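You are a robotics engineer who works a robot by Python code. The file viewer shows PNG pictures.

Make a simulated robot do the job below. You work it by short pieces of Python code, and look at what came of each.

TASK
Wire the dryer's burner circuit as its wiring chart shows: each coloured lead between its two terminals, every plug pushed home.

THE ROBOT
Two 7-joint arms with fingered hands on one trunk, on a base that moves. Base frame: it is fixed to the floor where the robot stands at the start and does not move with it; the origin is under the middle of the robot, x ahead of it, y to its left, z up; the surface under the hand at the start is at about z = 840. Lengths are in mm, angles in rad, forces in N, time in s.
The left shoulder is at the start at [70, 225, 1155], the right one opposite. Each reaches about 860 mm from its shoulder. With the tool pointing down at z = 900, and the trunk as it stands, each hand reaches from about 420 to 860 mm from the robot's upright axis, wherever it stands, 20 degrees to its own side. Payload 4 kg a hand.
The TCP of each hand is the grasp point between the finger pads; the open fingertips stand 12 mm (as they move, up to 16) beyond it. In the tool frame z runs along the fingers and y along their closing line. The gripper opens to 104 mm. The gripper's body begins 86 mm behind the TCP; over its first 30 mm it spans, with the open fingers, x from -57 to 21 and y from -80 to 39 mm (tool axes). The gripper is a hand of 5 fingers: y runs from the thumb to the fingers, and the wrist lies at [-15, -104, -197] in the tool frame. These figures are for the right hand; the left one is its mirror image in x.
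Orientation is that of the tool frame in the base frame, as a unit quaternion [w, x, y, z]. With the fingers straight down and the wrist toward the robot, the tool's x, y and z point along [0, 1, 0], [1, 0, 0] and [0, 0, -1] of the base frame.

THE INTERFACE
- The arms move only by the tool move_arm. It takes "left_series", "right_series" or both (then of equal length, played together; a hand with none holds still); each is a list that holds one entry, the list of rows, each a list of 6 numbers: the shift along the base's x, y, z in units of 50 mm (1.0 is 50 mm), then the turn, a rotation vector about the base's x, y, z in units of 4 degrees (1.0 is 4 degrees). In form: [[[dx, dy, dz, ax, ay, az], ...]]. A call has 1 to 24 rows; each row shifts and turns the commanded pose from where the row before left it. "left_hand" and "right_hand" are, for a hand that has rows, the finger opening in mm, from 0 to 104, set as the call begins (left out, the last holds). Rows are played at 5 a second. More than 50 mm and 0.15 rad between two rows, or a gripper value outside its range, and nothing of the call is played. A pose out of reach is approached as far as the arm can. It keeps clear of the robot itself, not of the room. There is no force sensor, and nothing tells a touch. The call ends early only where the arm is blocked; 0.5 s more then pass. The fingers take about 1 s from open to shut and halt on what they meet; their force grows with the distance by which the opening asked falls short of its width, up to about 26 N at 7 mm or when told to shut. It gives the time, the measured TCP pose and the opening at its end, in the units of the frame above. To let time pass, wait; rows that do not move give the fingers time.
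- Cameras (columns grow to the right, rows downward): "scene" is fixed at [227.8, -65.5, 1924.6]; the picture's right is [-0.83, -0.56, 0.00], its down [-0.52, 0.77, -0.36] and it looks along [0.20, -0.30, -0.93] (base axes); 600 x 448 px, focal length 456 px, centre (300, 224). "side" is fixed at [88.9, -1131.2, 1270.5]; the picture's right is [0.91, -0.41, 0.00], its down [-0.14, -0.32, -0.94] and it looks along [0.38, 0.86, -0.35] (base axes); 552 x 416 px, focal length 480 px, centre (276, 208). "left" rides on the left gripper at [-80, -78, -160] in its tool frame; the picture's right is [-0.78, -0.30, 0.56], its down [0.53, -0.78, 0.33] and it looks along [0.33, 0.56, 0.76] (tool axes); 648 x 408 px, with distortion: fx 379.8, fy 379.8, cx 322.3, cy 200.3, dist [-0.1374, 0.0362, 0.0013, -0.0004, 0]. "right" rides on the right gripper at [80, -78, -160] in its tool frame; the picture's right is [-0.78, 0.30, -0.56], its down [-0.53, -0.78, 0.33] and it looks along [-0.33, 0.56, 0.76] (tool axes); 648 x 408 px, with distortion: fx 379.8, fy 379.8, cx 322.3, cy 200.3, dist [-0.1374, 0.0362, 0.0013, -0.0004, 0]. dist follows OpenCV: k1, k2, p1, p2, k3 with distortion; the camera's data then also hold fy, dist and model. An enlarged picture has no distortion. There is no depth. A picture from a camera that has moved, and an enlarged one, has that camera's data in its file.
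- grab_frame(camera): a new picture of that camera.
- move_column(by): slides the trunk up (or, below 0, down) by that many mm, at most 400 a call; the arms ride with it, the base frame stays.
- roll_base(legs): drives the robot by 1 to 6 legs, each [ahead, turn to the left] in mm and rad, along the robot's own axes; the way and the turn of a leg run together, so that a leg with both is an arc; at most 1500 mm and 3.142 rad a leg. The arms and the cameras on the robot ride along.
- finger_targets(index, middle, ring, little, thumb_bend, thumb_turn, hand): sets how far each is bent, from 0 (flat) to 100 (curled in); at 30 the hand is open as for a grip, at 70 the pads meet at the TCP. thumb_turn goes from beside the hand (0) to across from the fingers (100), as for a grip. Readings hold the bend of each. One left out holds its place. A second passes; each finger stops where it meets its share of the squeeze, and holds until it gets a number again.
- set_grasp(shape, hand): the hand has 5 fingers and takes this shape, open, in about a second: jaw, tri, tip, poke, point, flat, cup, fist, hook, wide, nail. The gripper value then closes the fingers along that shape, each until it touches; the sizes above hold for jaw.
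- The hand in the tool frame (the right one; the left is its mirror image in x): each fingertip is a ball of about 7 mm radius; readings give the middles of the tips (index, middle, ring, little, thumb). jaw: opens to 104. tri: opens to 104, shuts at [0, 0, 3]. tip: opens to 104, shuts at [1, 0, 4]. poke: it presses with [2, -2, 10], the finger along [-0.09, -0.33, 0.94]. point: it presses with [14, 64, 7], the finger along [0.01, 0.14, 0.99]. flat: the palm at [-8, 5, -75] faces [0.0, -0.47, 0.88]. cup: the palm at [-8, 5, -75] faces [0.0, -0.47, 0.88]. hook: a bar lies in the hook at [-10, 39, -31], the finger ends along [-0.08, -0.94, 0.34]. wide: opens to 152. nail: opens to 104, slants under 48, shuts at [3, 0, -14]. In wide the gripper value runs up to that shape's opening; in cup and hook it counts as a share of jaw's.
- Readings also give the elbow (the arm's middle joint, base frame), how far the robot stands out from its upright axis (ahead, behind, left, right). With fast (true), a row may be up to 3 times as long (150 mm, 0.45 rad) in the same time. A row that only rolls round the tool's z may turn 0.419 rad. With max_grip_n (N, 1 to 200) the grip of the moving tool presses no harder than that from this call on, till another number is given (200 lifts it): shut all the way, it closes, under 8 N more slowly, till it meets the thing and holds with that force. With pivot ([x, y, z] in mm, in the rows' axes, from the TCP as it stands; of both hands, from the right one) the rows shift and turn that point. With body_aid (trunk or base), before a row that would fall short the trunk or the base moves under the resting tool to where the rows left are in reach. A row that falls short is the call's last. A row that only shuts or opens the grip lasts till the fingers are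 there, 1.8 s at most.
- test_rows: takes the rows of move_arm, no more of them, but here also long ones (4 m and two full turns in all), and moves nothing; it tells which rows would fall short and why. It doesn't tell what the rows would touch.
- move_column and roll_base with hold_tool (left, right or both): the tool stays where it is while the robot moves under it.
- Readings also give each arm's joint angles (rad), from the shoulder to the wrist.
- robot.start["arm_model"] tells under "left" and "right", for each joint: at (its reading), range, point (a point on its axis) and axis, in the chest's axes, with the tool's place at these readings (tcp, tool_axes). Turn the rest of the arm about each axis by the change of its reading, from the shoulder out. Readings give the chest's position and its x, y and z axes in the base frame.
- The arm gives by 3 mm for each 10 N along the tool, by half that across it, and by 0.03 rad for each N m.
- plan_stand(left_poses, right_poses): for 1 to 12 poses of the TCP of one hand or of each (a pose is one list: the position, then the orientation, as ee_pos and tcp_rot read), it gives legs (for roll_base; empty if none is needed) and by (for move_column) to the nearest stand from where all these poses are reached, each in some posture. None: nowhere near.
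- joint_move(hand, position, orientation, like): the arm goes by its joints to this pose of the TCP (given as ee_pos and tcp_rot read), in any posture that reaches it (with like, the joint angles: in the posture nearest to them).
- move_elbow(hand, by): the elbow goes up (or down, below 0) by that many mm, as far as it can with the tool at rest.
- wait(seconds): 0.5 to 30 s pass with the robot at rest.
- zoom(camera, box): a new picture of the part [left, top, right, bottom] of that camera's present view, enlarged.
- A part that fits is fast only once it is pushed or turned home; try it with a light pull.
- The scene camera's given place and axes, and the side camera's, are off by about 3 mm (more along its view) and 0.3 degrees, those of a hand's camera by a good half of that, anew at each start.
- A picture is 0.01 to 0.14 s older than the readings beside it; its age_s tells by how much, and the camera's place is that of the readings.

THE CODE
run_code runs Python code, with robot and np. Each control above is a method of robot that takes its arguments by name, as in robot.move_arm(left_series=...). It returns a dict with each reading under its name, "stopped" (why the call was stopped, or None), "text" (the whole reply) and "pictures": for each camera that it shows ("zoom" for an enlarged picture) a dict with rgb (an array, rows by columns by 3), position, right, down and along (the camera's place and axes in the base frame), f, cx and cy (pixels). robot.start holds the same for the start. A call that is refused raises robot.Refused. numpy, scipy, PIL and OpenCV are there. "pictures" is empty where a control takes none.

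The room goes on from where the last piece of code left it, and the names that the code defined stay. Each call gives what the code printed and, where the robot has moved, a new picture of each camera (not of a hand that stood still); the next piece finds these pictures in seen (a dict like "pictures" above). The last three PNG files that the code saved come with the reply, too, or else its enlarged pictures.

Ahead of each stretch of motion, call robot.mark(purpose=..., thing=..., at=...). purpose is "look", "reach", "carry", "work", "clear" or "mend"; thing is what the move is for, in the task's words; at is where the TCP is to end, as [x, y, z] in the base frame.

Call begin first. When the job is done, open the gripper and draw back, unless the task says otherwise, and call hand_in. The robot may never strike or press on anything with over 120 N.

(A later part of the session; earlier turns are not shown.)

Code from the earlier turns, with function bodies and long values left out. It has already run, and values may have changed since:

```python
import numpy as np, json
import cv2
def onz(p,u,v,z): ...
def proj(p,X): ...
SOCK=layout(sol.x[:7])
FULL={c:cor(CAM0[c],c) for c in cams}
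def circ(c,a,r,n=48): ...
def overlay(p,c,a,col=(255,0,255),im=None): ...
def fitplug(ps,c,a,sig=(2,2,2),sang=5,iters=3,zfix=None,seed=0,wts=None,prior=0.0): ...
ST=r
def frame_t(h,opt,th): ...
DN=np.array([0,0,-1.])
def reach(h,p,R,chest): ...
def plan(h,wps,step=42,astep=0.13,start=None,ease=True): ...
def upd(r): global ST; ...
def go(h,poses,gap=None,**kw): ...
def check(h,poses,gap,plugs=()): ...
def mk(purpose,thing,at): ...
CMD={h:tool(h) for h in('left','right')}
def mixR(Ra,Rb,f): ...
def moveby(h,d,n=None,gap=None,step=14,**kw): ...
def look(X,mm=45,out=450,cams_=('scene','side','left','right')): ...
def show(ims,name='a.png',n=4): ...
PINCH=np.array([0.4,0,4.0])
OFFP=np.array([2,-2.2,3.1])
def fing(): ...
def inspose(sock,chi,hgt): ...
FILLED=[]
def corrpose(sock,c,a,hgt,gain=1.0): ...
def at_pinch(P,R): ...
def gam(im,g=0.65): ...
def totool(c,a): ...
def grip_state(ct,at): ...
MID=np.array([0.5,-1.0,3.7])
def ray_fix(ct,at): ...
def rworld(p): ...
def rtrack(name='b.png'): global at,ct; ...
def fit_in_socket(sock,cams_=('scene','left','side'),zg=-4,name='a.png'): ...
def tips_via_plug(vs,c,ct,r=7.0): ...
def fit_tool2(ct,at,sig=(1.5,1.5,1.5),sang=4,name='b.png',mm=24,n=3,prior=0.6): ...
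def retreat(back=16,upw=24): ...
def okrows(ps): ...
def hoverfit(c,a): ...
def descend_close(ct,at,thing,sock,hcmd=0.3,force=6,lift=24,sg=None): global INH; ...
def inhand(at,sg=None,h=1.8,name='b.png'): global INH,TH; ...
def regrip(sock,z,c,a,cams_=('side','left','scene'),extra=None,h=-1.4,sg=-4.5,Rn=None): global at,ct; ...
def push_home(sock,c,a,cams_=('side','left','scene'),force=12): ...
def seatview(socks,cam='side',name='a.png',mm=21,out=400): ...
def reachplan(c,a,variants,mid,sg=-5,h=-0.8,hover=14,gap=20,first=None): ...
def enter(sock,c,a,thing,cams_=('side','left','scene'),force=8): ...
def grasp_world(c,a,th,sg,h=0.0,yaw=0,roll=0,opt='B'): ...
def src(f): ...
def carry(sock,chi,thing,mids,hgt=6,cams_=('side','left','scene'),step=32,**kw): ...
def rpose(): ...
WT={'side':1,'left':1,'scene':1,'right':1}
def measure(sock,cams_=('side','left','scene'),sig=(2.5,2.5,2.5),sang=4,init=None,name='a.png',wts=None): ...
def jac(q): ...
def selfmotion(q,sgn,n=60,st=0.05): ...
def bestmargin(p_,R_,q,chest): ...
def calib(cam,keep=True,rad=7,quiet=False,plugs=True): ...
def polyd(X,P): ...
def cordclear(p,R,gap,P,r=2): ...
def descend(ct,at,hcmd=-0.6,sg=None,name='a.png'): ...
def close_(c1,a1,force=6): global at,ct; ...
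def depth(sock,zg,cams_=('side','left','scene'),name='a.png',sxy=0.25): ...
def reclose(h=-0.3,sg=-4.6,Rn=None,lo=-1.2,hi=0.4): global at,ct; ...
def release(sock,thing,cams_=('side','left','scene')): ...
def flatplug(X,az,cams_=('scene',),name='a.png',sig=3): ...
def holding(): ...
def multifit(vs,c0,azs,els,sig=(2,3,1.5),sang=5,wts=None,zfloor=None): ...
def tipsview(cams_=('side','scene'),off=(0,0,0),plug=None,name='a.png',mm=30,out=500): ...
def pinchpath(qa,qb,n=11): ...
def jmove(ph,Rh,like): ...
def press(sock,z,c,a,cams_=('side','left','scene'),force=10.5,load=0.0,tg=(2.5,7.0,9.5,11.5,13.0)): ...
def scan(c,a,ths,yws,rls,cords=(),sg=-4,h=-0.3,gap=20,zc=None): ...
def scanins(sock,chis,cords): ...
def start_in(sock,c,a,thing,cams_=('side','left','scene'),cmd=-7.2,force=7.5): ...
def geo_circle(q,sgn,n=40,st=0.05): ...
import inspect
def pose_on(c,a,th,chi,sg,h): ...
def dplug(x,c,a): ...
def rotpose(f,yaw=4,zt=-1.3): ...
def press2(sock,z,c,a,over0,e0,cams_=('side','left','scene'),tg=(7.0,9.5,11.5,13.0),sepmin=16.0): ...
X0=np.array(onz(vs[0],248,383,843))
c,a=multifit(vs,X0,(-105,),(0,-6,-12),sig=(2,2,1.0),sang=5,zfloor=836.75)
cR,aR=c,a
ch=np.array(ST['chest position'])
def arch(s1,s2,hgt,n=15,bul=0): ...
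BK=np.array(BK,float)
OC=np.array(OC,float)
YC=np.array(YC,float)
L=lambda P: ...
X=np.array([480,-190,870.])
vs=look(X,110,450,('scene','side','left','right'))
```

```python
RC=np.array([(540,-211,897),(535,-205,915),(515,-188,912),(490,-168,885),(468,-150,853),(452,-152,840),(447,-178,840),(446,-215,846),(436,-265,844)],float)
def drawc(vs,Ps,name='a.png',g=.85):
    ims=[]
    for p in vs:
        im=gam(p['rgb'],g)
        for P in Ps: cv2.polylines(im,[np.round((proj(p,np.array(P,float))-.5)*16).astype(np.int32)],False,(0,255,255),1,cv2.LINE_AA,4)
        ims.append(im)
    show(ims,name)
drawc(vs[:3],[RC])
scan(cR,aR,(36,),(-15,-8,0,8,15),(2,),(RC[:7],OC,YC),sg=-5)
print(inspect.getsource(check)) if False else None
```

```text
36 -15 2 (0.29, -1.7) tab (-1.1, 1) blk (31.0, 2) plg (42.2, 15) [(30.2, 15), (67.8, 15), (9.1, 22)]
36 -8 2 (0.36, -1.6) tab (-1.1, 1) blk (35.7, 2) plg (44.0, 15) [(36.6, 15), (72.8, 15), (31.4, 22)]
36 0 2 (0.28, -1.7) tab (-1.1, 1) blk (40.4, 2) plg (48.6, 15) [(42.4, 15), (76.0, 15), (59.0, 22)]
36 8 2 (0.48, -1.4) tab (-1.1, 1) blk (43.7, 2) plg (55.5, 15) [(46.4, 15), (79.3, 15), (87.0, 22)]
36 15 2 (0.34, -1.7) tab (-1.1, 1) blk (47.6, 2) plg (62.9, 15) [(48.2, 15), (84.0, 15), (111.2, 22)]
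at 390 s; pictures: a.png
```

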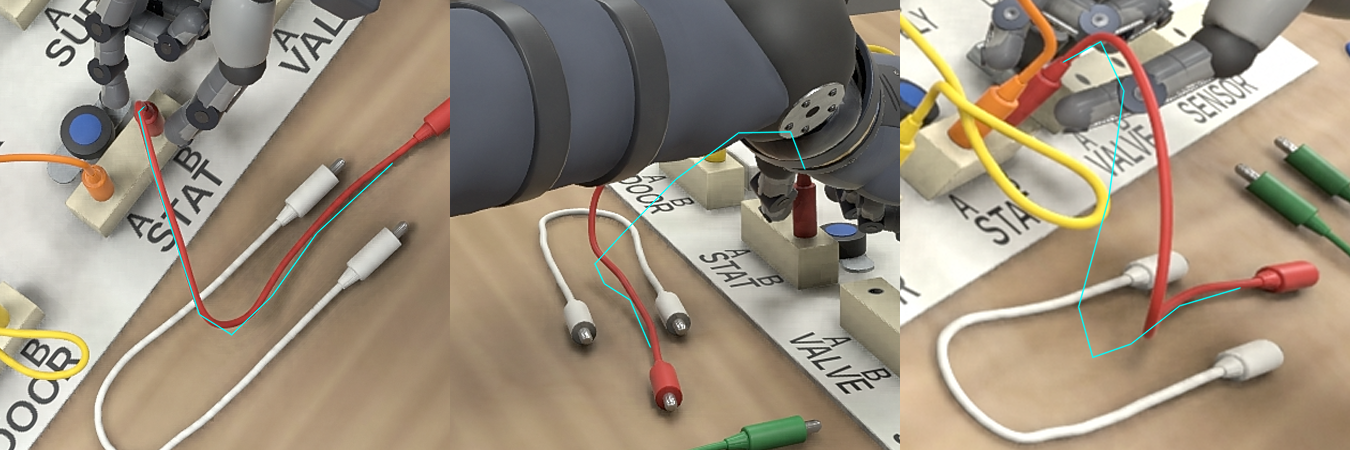

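```python
RC=np.array([(540,-211,897),(535,-205,917),(512,-190,920),(485,-172,900),(463,-158,870),(448,-160,848),(446,-178,842),(446,-215,848),(436,-265,844)],float)
SG=-6
p1,R1=grasp_world(cR,aR,36,SG,h=-0.3,yaw=6,roll=2); ph=p1+[0,0,16]; p0,R0=CMD['right']; PH=ph+R1@PINCH
pr,Rr=retreat(22,26)
wps=[(pr,Rr,14),at_pinch([505,-275,930],mixR(R0,R1,0.25)),at_pinch([455,-305,915],mixR(R0,R1,0.7)),at_pinch(PH+[3,0,18],mixR(R0,R1,0.97)),(ph,R1,10)]
ps=plan('right',wps,step=32,astep=0.135); print(len(ps),check('right',ps[2:],20,FILLED)); print([min(cordclear(p-OFFP,R,20,P)[0] for p,R in ps[1:]) for P in(RC[:7],OC,YC,BK)])
print(okrows(ps))
```

```text
19 (17, 0.03, {'table': (18.0, 1, 16), 'chart': (148.3, 8, 0), 'blocks': (37.9, 13, 0), 'plugs': (17.9, 3, 0)})
[9.5, 41.7, 76.8, 53.1]
True
at 390 s; pictures: scene, side
```

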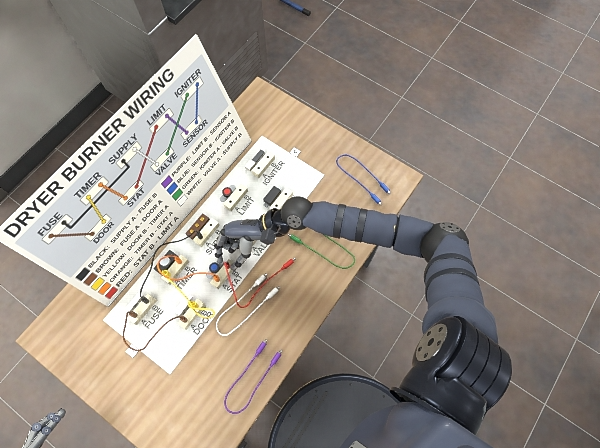

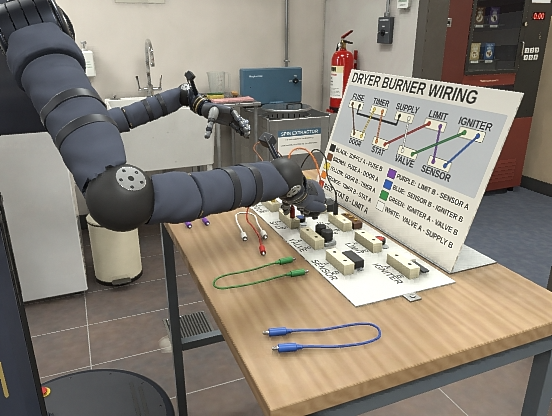

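```python
mk('reach','free plug of the red lead',p1)
go('right',ps,gap=20); print(ST['right_joint angles'])
cR,aR=flatplug(cR,-106,('scene','side'))
ct,at=hoverfit(cR,aR)
```

```text
t=394.2 right at [ 433.7 -295.2  864.8] err [1.15 1.89 0.56] rot [ 0.37 -0.01  0.02] gap 19.7 chest z 1263.1 elbow [203.0, -401.1, 1016.5] stopped None
[0.469, 0.616, -1.164, 1.904, -0.36, -2.011, 0.735]
plug [ 427.47 -303.13  842.75] az -105.5 el -0.0 0.23
{'s': -6.6, 'h': 16.3, 'lat': -2.8, 'sep': 35.6, 'th': 36.2, 'skew': -5.7} 0.28 offset [-2.01 -0.72  0.64]
at 394 s; pictures: scene, right, side, a.png, b.png
```

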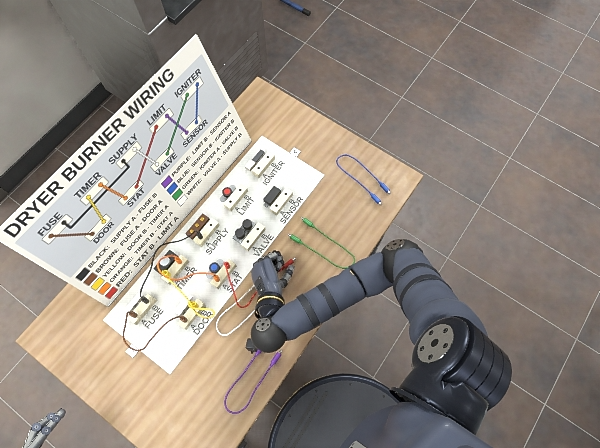

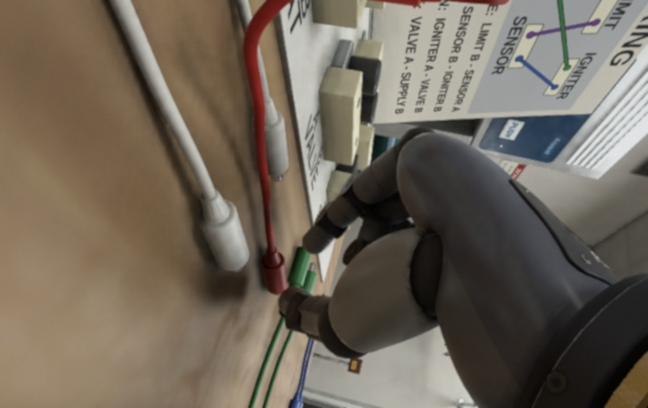

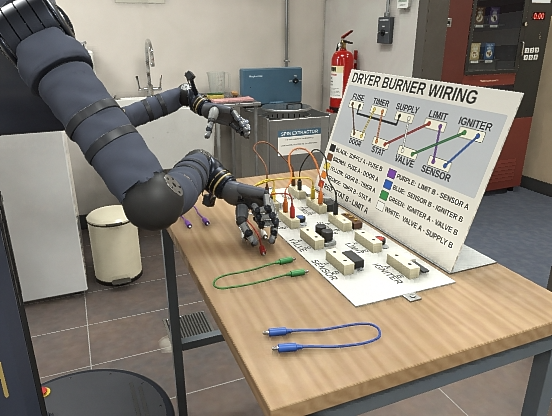

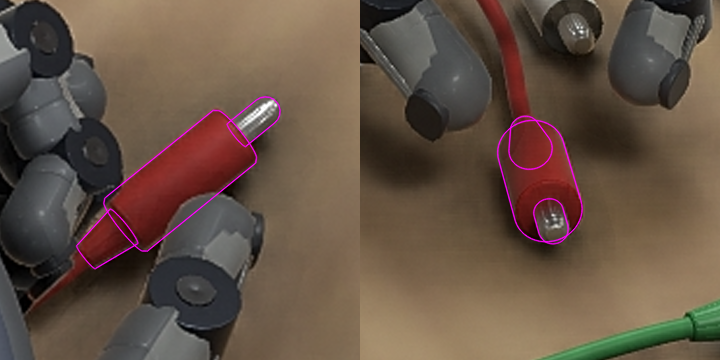

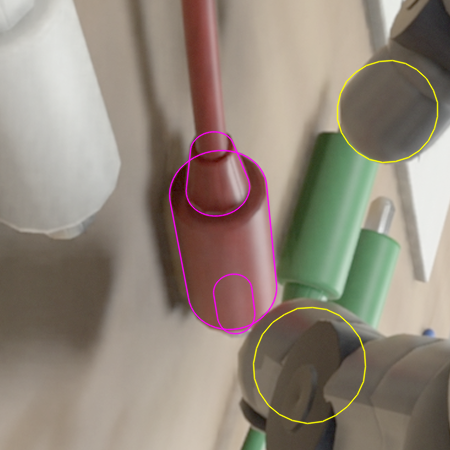

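```python
p,R=CMD['right']; C=p-OFFP+R@np.array([80,-78,-160.]); print(C, C[2]-16.5)
vs=look(C-[0,0,20],70,500,('side','left','scene')); show([gam(q['rgb'],.7) for q in vs],'a.png')
print([ (j['range']) for j in robot.start['arm_model']['right']['joints']] if 'joints' in robot.start['arm_model']['right'] else robot.start['arm_model']['right'].keys())
```

```text
[ 382.65 -107.53  887.33] 870.8263765716458
dict_keys(['at', 'range', 'point', 'axis', 'slides', 'tcp', 'tool_axes'])
at 394 s; pictures: a.png
```

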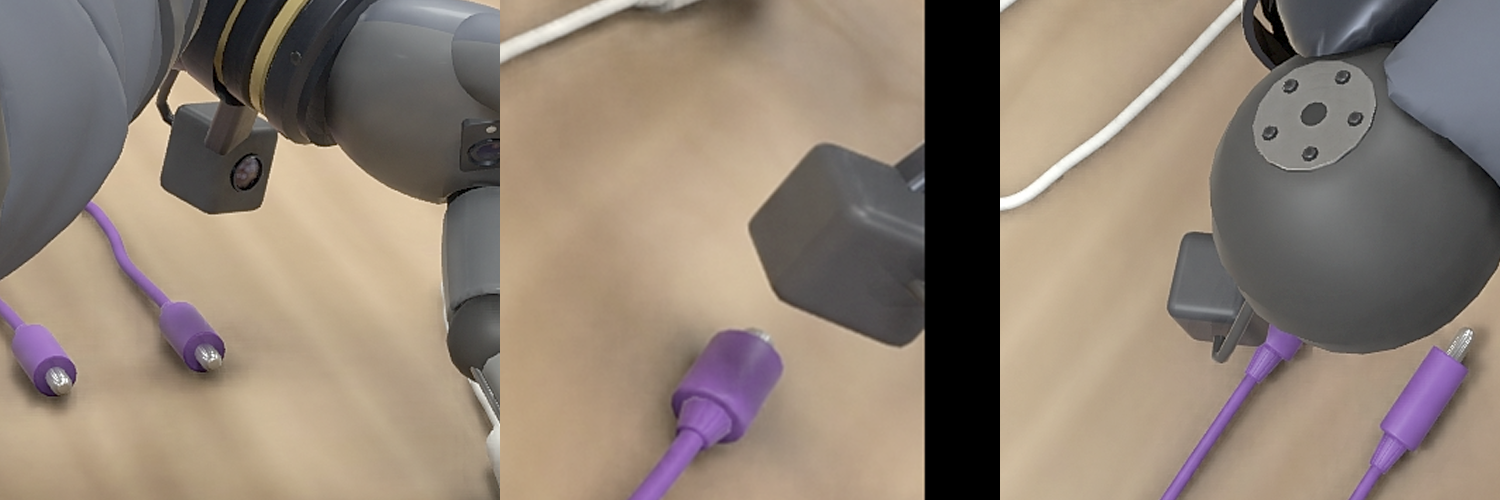

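```python
c1,a1,g=descend(ct,at,-0.6,-6); print(ST['right_joint angles'],robot.start['arm_model']['right']['range'])
tipsview(('side','scene'),plug=(cR,aR),name='b.png',out=420)
```

```text
t=395.3 right at [ 430.3 -295.9  849.3] err [-0.13  1.86  0.82] rot [ 0.1   0.23 -0.1 ] gap 19.8 chest z 1263.1 elbow [201.3, -395.7, 1011.7] stopped None
down {'s': -4.7, 'h': 1.3, 'lat': -0.8, 'sep': 35.4, 'th': 36.5, 'skew': -6.2} 0.27
[0.45, 0.607, -1.171, 1.864, -0.37, -1.983, 0.756] [[-1.15192, 2.96706], [-0.40143, 2.56563], [-2.56563, 2.56563], [0.03491, 2.51327], [-2.86234, 2.86234], [-2.00713, 2.00713], [-3.00197, 3.00197]]
at 395 s; pictures: scene, right, side, a.png, b.png
```

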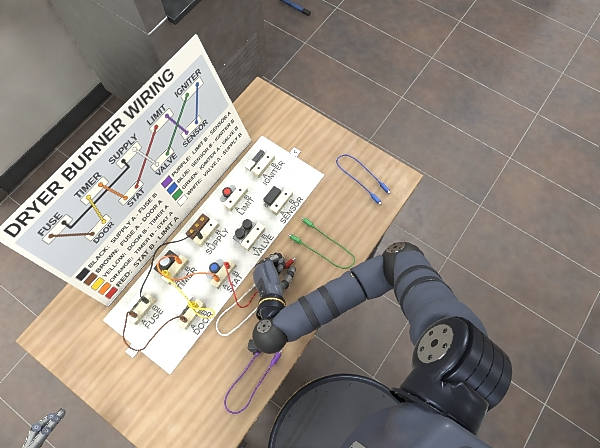

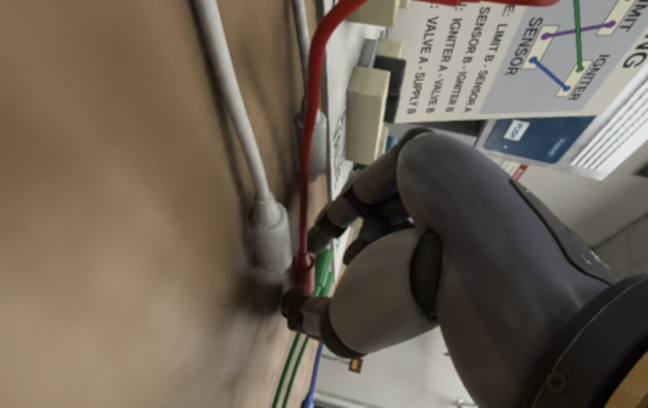

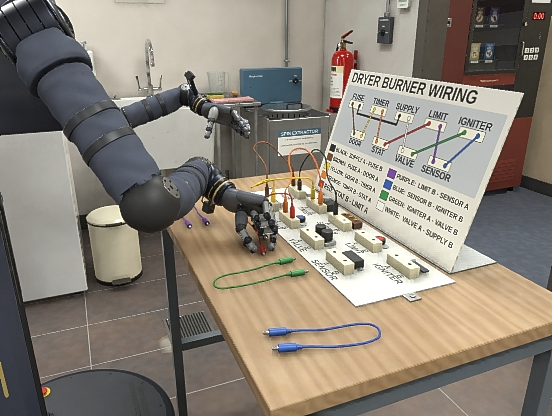

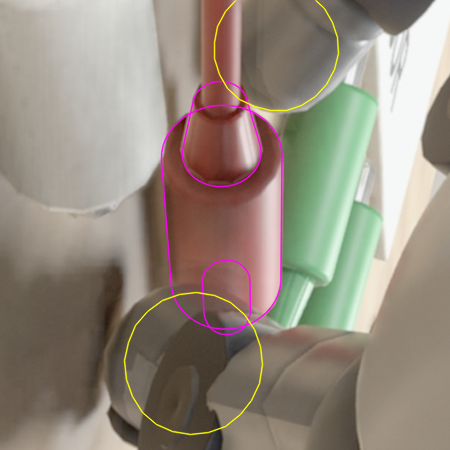

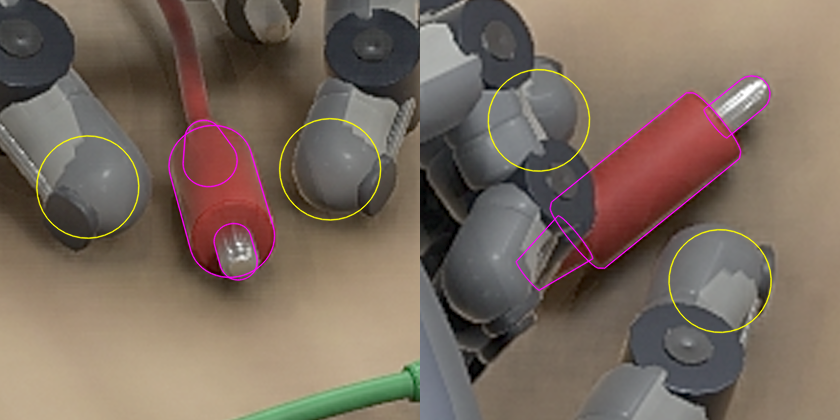

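```python
p,R=CMD['right']; f=np.array(ST['right_fingertips'])[[0,4]]; print((p-OFFP+f@R.T)[:,2]-836.75)
d=np.array([0,0,-0.8]); go('right',[(p+d,R),(p+d,R)],gap=0,max_grip_n=6); fing()
a2=a1*[1,0.4,1]; a2/=np.linalg.norm(a2)
ct,at,s_=fit_tool2(c1-R.T@d*0.5,a2,(1.3,1.3,1.3),4,mm=22); g=grip_state(ct,at); print('closed',g,round(s_,2),holding())
```

```text
[6.89 8.62]
t=396.2 right at [ 430.5 -295.8  848.2] err [0.07 1.96 0.52] rot [-0.02 -0.26  0.16] gap 0.3 chest z 1263.1 elbow [201.3, -395.7, 1011.7] stopped None
  tips [1.6, 10.4, 6.1] [-1.2, -12.6, 3.5] gap 0.3 pinchCMD [ 430.01 -300.74  845.01]
closed {'s': -4.0, 'h': 0.1, 'lat': -0.3, 'sep': 23.3, 'th': 33.4, 'skew': 4.5} 0.23 True
at 396 s; pictures: scene, right, side, b.png
```

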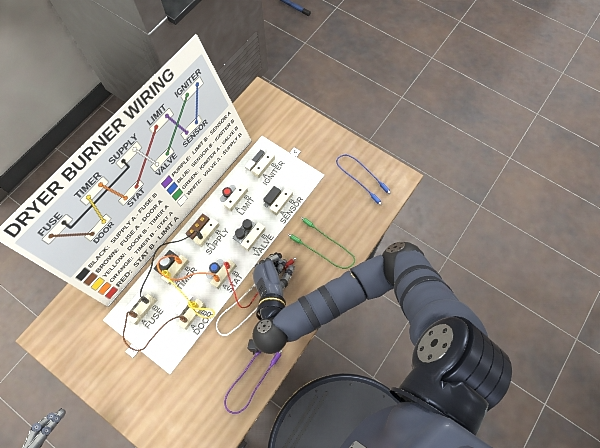

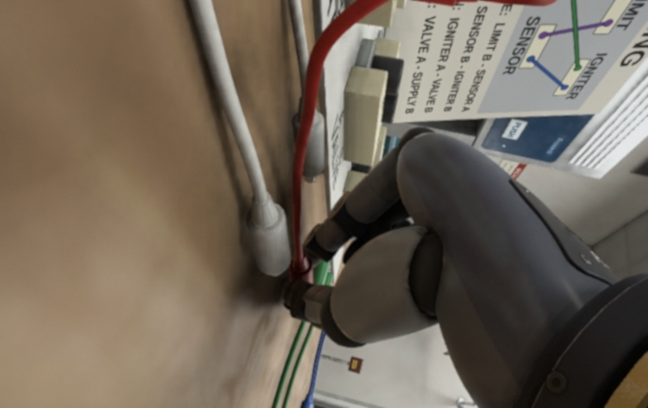

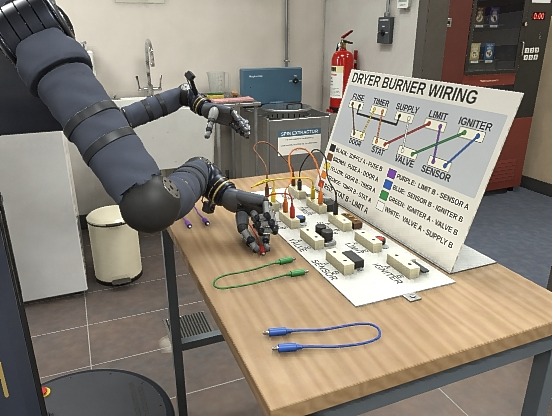

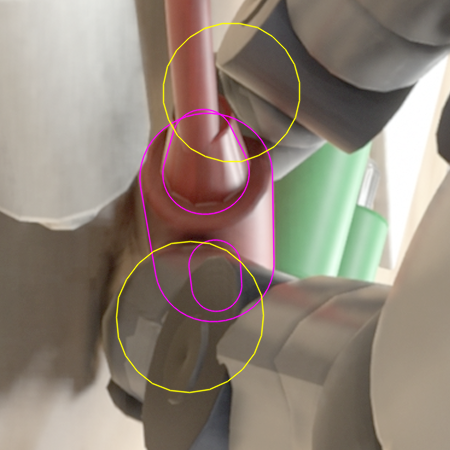

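```python
vs=look(cR+[0,5,10],36,560,('side','scene')); show([gam(q['rgb'],.7) for q in vs],'a.png'); print(ST['right_bend'],ST['right_fingertips'])
r=robot.grab_frame(camera='right'); upd(r) if 'right_ee_pos' in r else None; print({k:r[k] for k in r if k in('right_bend','right_finger_gap','right_fingertips')})
```

```text
[62.0, 93.0, 95.0, 96.0, 68.0, 100.0] [[1.6, 10.4, 6.1], [-9.0, -3.3, -48.6], [-24.5, -8.1, -54.4], [-36.1, -8.6, -62.6], [-1.2, -12.6, 3.5]]
{}
at 396 s; pictures: a.png
```

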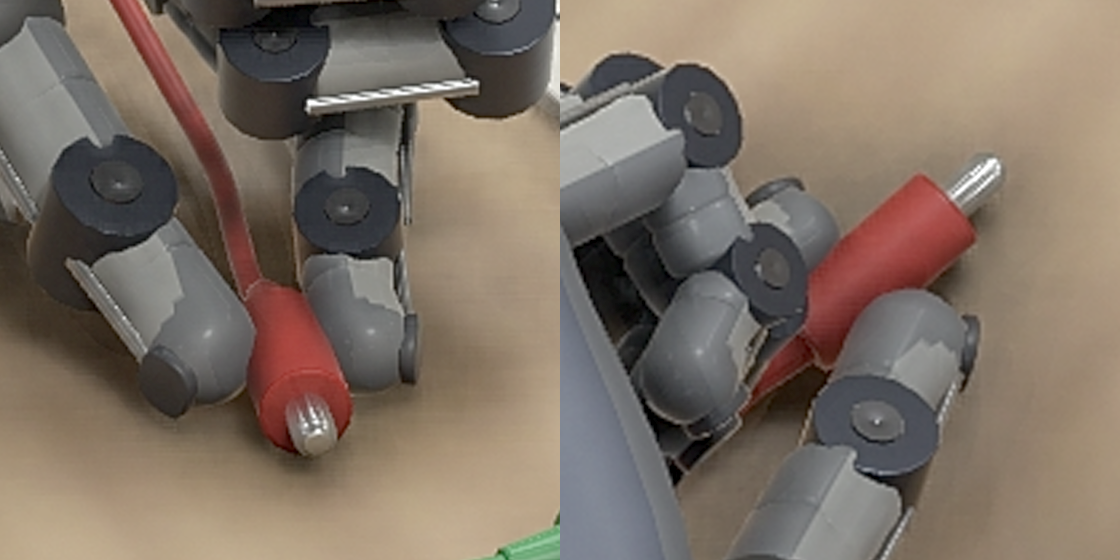

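```python
r=robot.wait(seconds=0.5); upd(r); print(ST['right_bend'],ST['right_finger_gap']); fing()
ct,at,s_=fit_tool2(ct,at,(1.3,1.3,1.3),4,mm=22); g=grip_state(ct,at); print('closed',g,round(s_,2),holding())
```

```text
[64.0, 97.0, 99.0, 100.0, 68.0, 100.0] 0.3
  tips [0.9, 6.8, 4.3] [-2.3, -13.4, 3.0] gap 0.3 pinchCMD [ 430.01 -300.74  845.01]
closed {'s': -4.8, 'h': 1.2, 'lat': 1.0, 'sep': 20.5, 'th': 33.4, 'skew': 5.0} 0.24 True
at 397 s; pictures: scene, side, b.png
```

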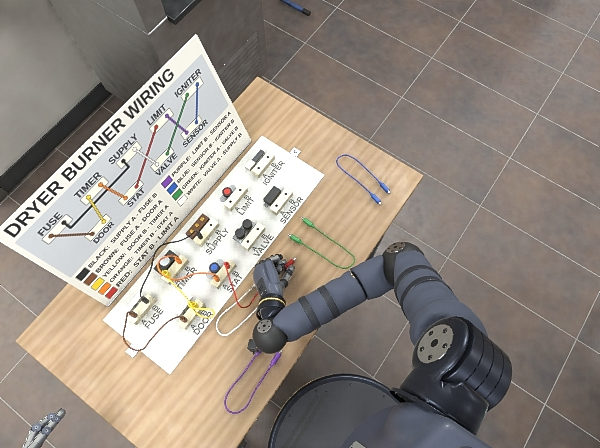

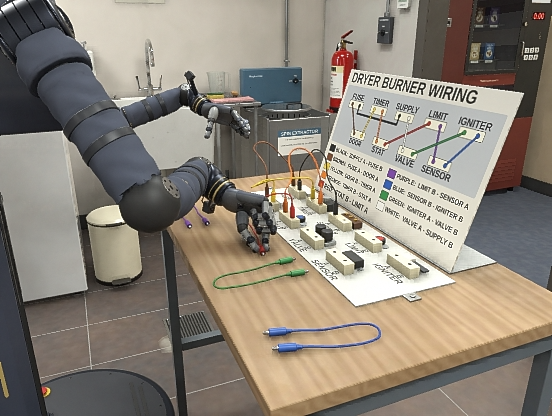

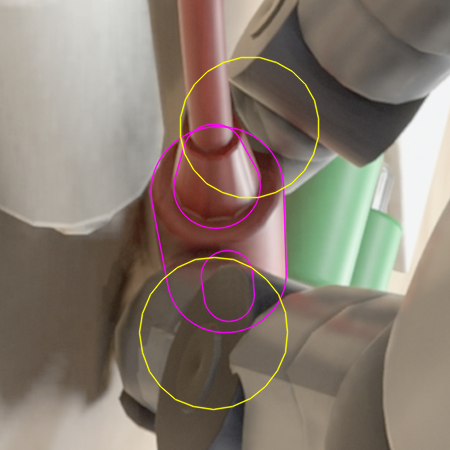

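```python
mk('mend','free plug of the red lead',CMD['right'][0]+[0,0,0.9])
moveby('right',[0,0,0.9],3,gap=20); fing(); print(ST['right_bend'])
cR,aR=flatplug(cR,-106,('scene','side'),name='b.png')
c1,a1,s_=fit_tool2(c1,a1,(1,1,1.5),3,'a.png',n=2); print(grip_state(c1,a1),s_)
```

```text
t=399.4 right at [ 430.4 -295.9  850.5] err [-0.03  1.86  1.92] rot [ 0.07 -0.06  0.05] gap 17.9 chest z 1263.1 elbow [201.4, -398.6, 1014.0] stopped None
  tips [1.2, 15.1, 2.9] [-1.1, -12.4, 2.4] gap 17.9 pinchCMD [ 430.01 -300.74  845.91]
[64.0, 98.0, 99.0, 100.0, 65.0, 100.0]
plug [ 430.09 -301.56  842.75] az -106.5 el 0.0 0.18
{'s': -4.4, 'h': 1.1, 'lat': -0.2, 'sep': 27.6, 'th': 37.1, 'skew': -9.7} 0.2216460374076675
at 399 s; pictures: scene, right, side, b.png, a.png
```

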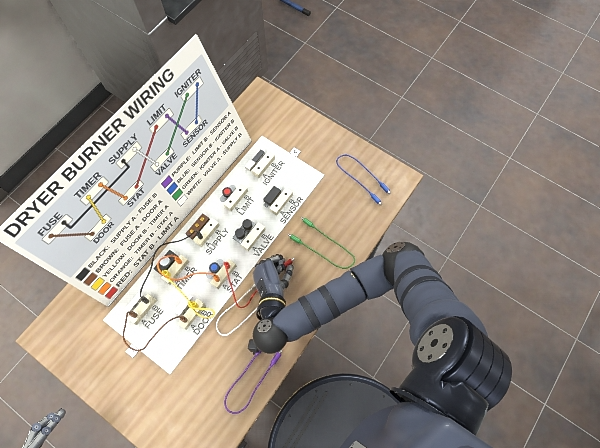

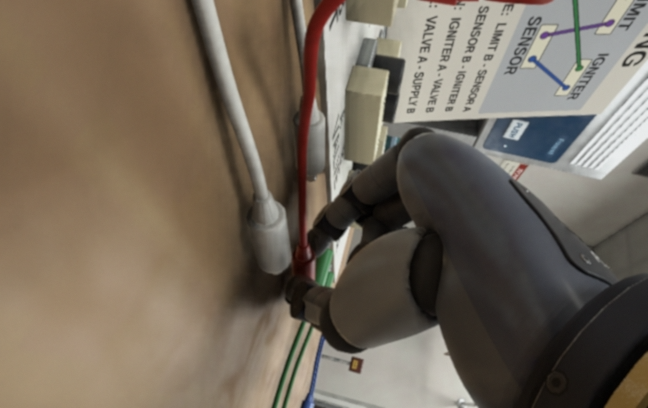

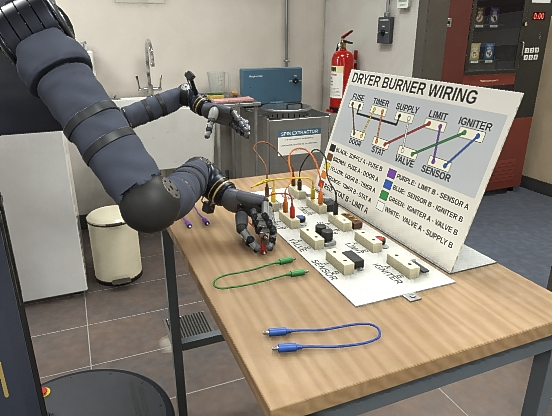

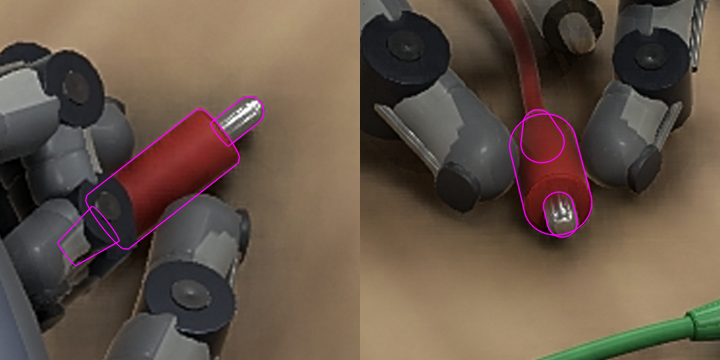

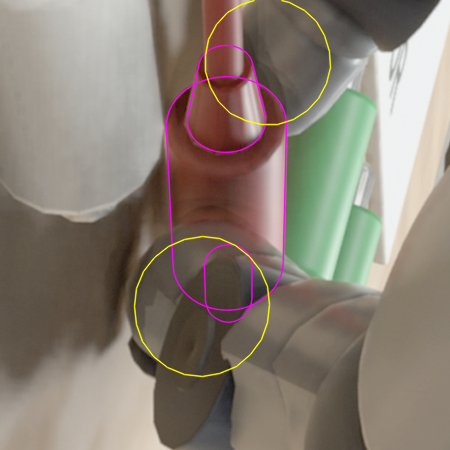

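```python
p,R=CMD['right']; sh=np.array([1.2,0.6,0])
go('right',[(p+[0,0,2.2]+sh*.5,R),(p+[0,0,2.2]+sh,R),(p+[0,0,0.0]+sh,R)]); fing(); print(ST['right_bend'])
c1,a1,s_=fit_tool2(c1-R.T@sh,a1,(1,1,1.5),3,'a.png',n=2); print(grip_state(c1,a1),s_)
```

```text
t=400.5 right at [ 432.4 -296.9  849.2] err [0.77 0.26 0.62] rot [ 0.08  0.01 -0.17] gap 21.4 chest z 1263.1 elbow [201.4, -398.6, 1014.0] stopped None
  tips [0.4, 16.3, 3.7] [-1.6, -17.2, 2.1] gap 21.4 pinchCMD [ 431.21 -300.14  845.91]
[61.0, 93.0, 95.0, 96.0, 61.0, 100.0]
{'s': -5.0, 'h': 1.9, 'lat': 0.2, 'sep': 33.6, 'th': 37.1, 'skew': -9.0} 0.22332517673603394
at 400 s; pictures: scene, right, side, a.png
```

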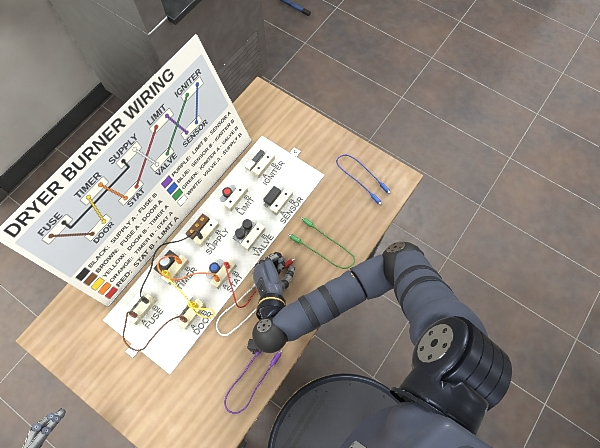

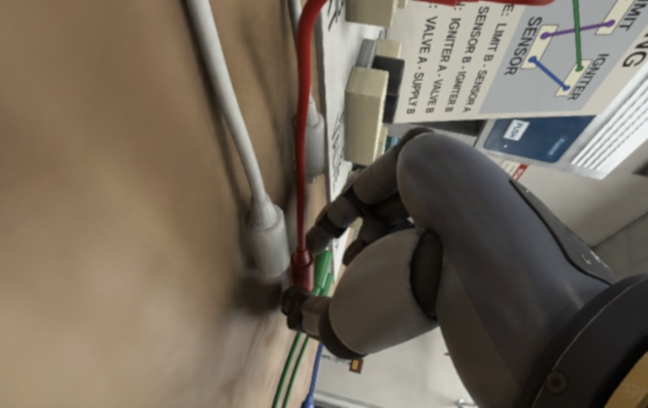

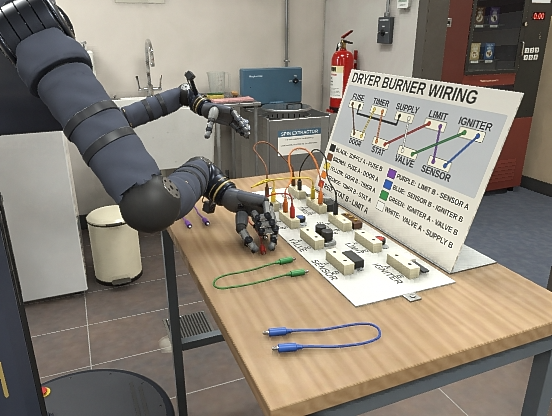

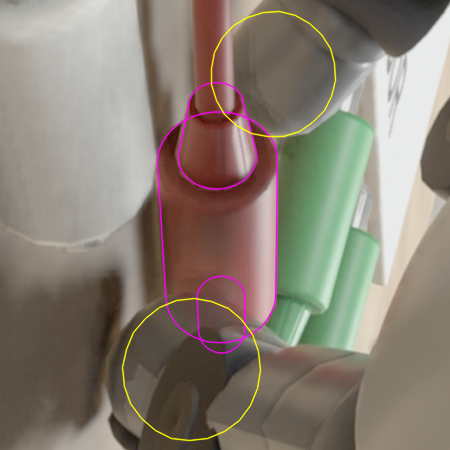

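```python
g=close_(c1,a1,6); print(holding(),ST['right_bend'])
```

```text
t=401.9 right at [ 432.1 -296.5  849.5] err [0.47 0.66 0.92] rot [ 0.08  0.01 -0.17] gap 8.2 chest z 1263.1 elbow [197.2, -400.0, 1011.4] stopped None
  tips [1.0, 11.5, 4.6] [-1.6, -11.8, 2.6] gap 8.2 pinchCMD [ 431.21 -300.14  845.91]
closed {'s': -3.8, 'h': 1.4, 'lat': 1.0, 'sep': 23.5, 'th': 36.0, 'skew': -3.5} 0.24
True [66.0, 96.0, 98.0, 99.0, 67.0, 100.0]
at 402 s; pictures: scene, right, side, b.png
```

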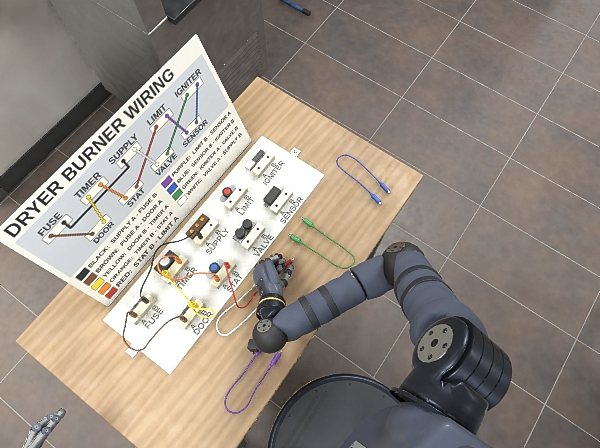

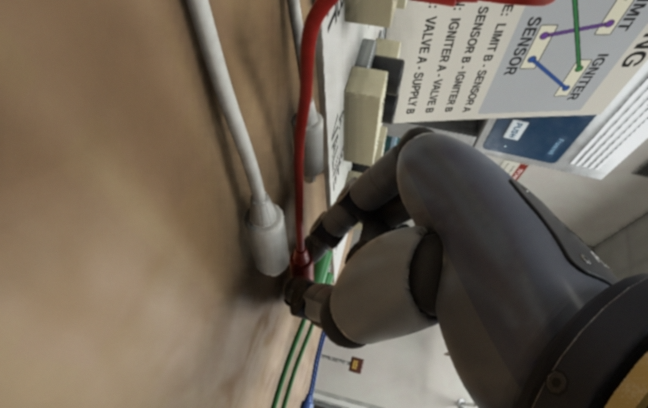

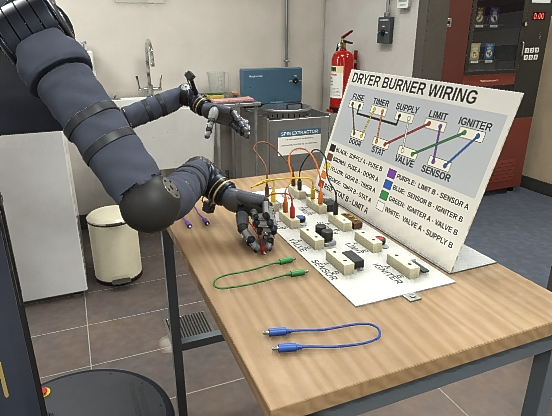

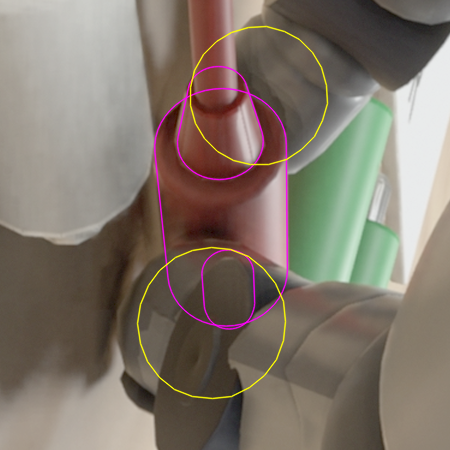

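```python
mk('carry','red plug to LIMIT A',SOCK['LIMIT A']+[0,0,35])
moveby('right',[0,0,18],2); fing(); print(holding())
ct,at,s_=fit_tool2(ct,at,(1.3,1.3,1.3),4,mm=22); g=grip_state(ct,at); print(g,round(s_,2))
```

```text
t=402.7 right at [ 431.3 -295.7  867. ] err [-0.33  1.46  0.42] rot [0.2  0.19 0.02] gap 8.2 chest z 1262.8 elbow [198.4, -402.3, 1014.1] stopped None
  tips [1.0, 11.5, 4.6] [-1.6, -11.8, 2.6] gap 8.2 pinchCMD [ 431.21 -300.14  863.91]
True
{'s': -3.3, 'h': 1.5, 'lat': 0.8, 'sep': 23.5, 'th': 35.5, 'skew': -3.0} 0.22
at 403 s; pictures: scene, right, side, b.png
```

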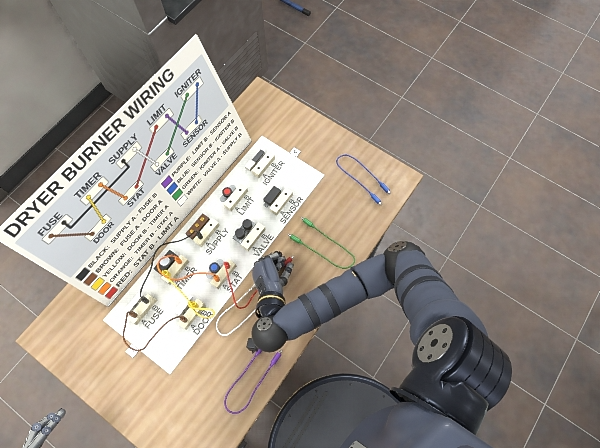

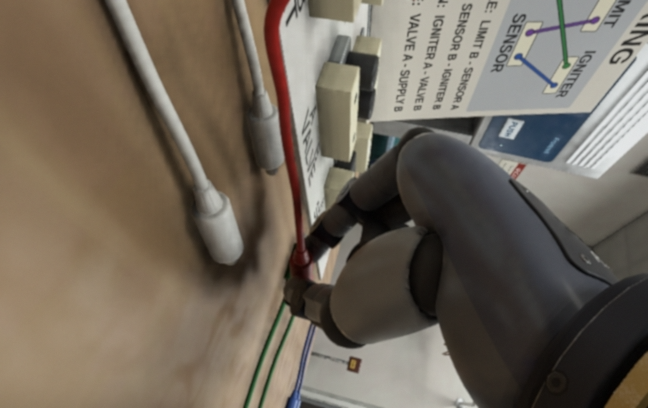

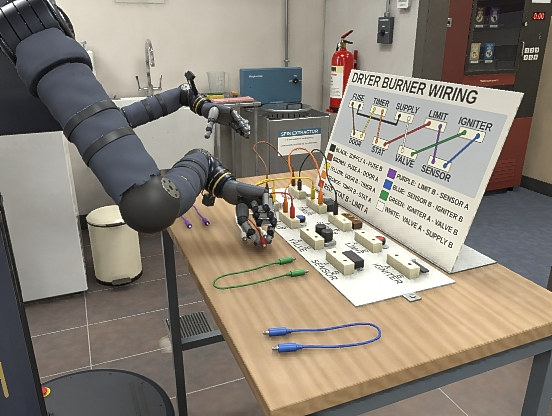

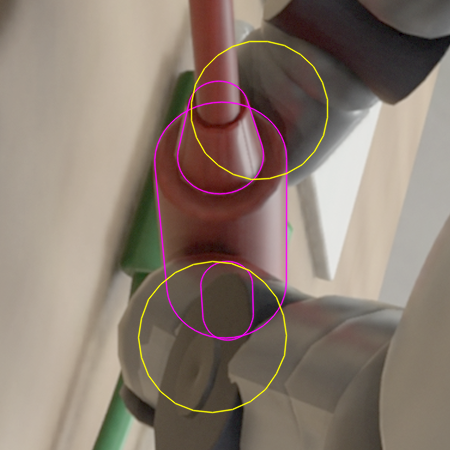

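```python
p,R=CMD['right']; cw=p-OFFP+R@ct; aw=R@at
vs=look(cw,26,520,('side','scene')); c,a,s_=fitplug(vs,cw,aw,(2,2,2),4); print(c-cw,a,aw,s_)
show([overlay(q,c,a,im=gam(q['rgb'],.7)) for q in vs]+[gam(vs[0]['rgb'],.6)],'a.png')
```

```text
[ 0.75  0.76 -0.3 ] [-0.23 -0.97 -0.02] [-0.22 -0.98 -0.01] 0.22162155240599873
at 403 s; pictures: a.png
```

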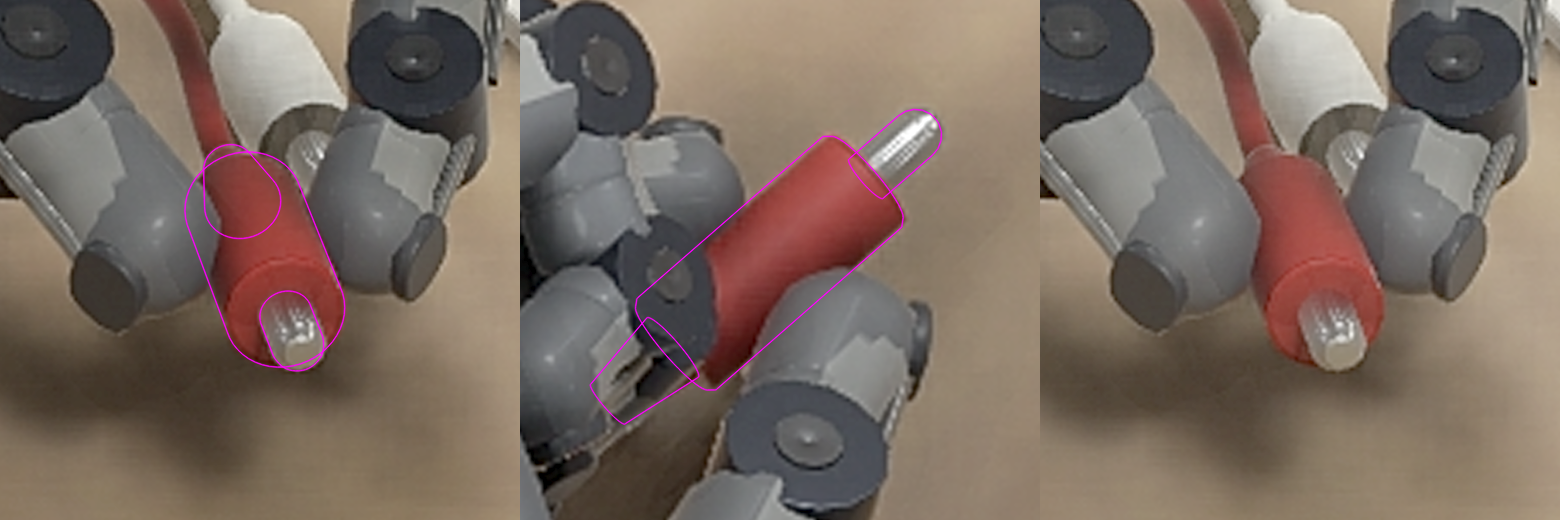

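```python
INH=(ct,at); TH=g['th']
def los(sock,chis,hg=(6,-6)):
    S=SOCK[sock]
    for chi in chis:
        o=[]
        for cam in('side','left','scene'):
            C=np.array(FULL[cam]['position']); u=(C-S)/np.linalg.norm(C-S); P=S+[0,0,3]+np.outer(np.linspace(6,330,40),u)
            o.append([round(float(cordclear(inspose(sock,chi,h_)[0]-OFFP,inspose(sock,chi,h_)[1],12,P)[0])) for h_ in hg])
        b=reach('right',*inspose(sock,chi,-9),ch); print(chi,o,None if b is None else round(b[0],2))
los('LIMIT A',(-10,0,10,20,30,45,60,75,90))
ims=[]
for s in('LIMIT A','SUPPLY B','VALVE A','LIMIT B','SENSOR A','IGNITER A'):
    p=look(SOCK[s]+[0,0,10],34,260,('left',))[0]; im=gam(p['rgb'],.8); cv2.polylines(im,[np.round((proj(p,circ(SOCK[s],DN,3.0,24))-.5)*16).astype(np.int32)],True,(0,255,255),1,cv2.LINE_AA,4); ims.append(im)
show(ims,'a.png')
```

```text
-10 [[13, 2], [12, 1], [-9, -6]] 0.51
0 [[14, 4], [11, 0], [-3, -1]] 0.61
10 [[11, 2], [11, 0], [-3, -2]] 0.67
20 [[7, -3], [12, 1], [-5, -4]] 0.72
30 [[0, -10], [12, 2], [-18, -17]] 0.78
45 [[2, -9], [14, 4], [-11, -11]] 0.88
60 [[6, -3], [16, 6], [-8, -5]] 0.98
75 [[16, 7], [18, 8], [-4, -3]] 1.03
90 [[14, 4], [19, 10], [-1, -1]] 1.0
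at 403 s; pictures: a.png
```

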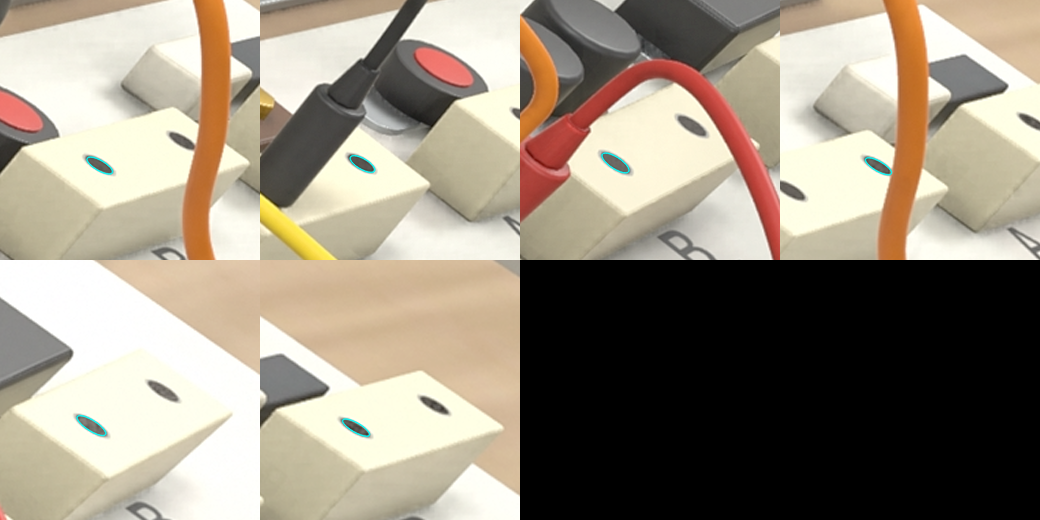

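```python
SKIP=['LIMIT A']; CS=('side','left','scene'); WT['side']=0.8
res=carry('LIMIT A',10,'red plug to LIMIT A',[([465,-318,905],0.25),([545,-345,928],0.7)],cams_=CS,step=36)
if res: c,a=res; print(ST['right_joint angles']); ct,at,s_=fit_tool2(ct,at,(1.3,1.3,1.3),4,mm=22); print(grip_state(ct,at),round(s_,2))
```

```text
at home {'table': (47.6, 13), 'chart': (73.7, 0), 'blocks': (19.7, 14), 'plugs': (75.5, 5)}
(19, 0.03, {'table': (26.6, 1, 0), 'chart': (79.2, 0, 18), 'blocks': (34.6, 14, 18), 'plugs': (53.9, 15, 0)})
t=407.0 right at [ 639.3 -352.2  901.3] err [1.52 0.35 0.38] rot [ 0.37 -0.14  0.24] gap 8.2 chest z 1263.0 elbow [201.6, -353.0, 987.9] stopped None
  tips [1.0, 11.5, 4.6] [-1.6, -11.8, 2.6] gap 8.2 pinchCMD [ 640.42 -352.25  897.9 ]
calib left [ 0.28 -0.26 -0.64 -0.01 -0.04 -0.01] {'SUPPLY B': 0.1, 'LIMIT B': 0.1, 'IGNITER A': 0.0, 'VALVE A': 0.0, 'VALVE B': 0.0, 'FUSE A*': 0.3, 'DOOR A*': 0.2, 'SUPPLY A*': 0.2, 'FUSE B*': 0.4, 'TIMER A*': 0.6, 'STAT A*': 0.3, 'TIMER B*': 0.5}
tip-socket [ 2.57 -2.18  7.65] lean deg (tip toward x,y) [ 0.47 -3.52] score 0.24
[0.38, 0.412, -0.326, 1.59, -0.276, -1.365, 1.894]
{'s': -3.5, 'h': 1.9, 'lat': 0.3, 'sep': 23.5, 'th': 36.6, 'skew': -1.5} 0.3
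at 407 s; pictures: scene, right, side, a.png, b.png
```

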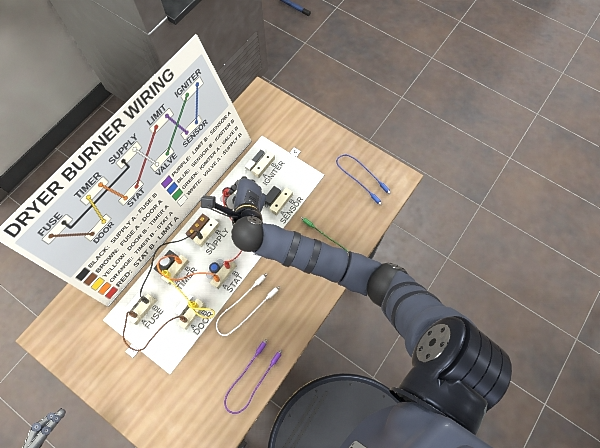

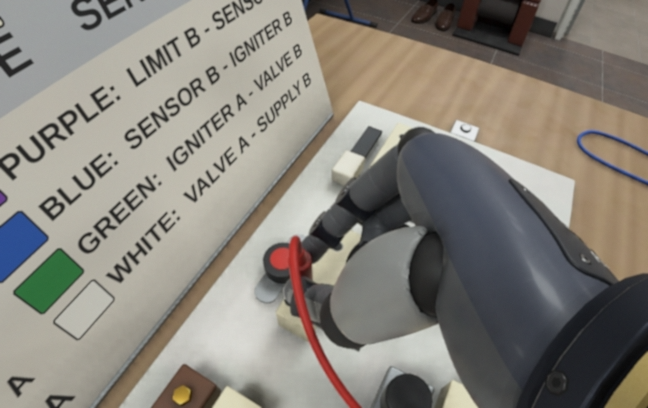

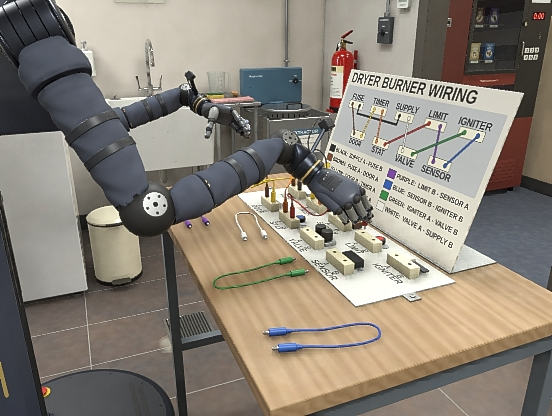

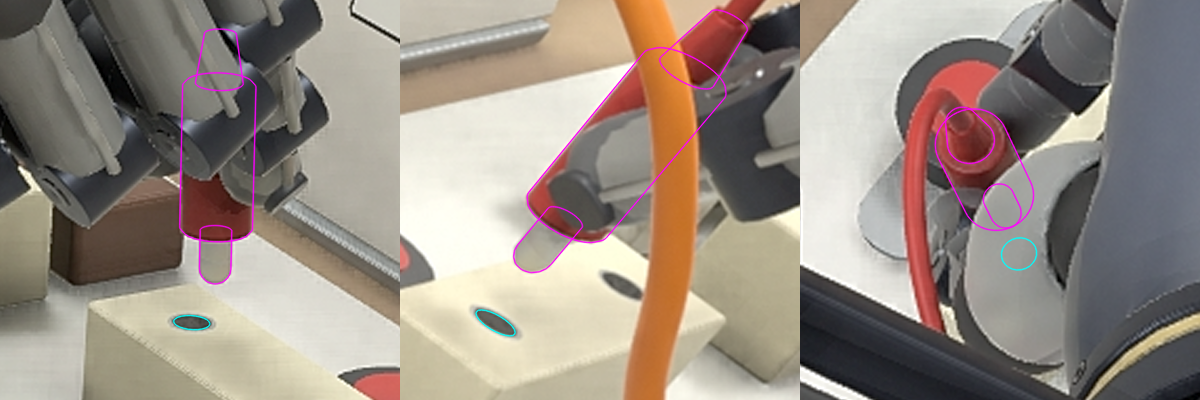

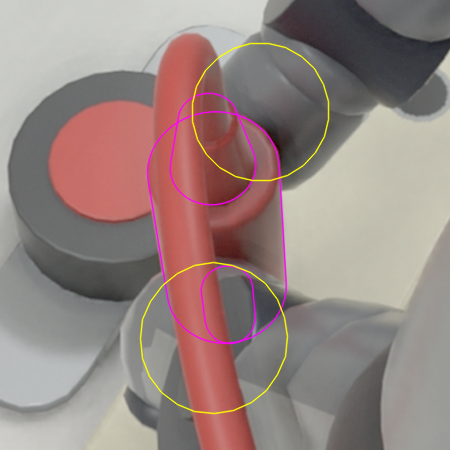

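```python
sock='LIMIT A'
p,R=corrpose(sock,c,a,1.6); p0,R0=CMD['right']
mk('work','red plug into LIMIT A',p+[0,0,-11])
go('right',[(p0+(p-p0)*0.6,mixR(R0,R,0.6)),(p,R)])
c,a=measure(sock,CS,sig=(1.3,1.3,1.3),sang=2,init=(SOCK[sock]+[0,0,23.9],DN))
```

```text
t=407.9 right at [ 635.5 -352.8  896.5] err [ 0.06 -0.76  1.49] rot [-0.12  0.04  0.01] gap 8.1 chest z 1263.0 elbow [196.6, -349.9, 984.0] stopped None
tip-socket [-0.97  0.96  0.34] lean deg (tip toward x,y) [0.41 1.61] score 0.22
at 408 s; pictures: scene, right, side, a.png
```

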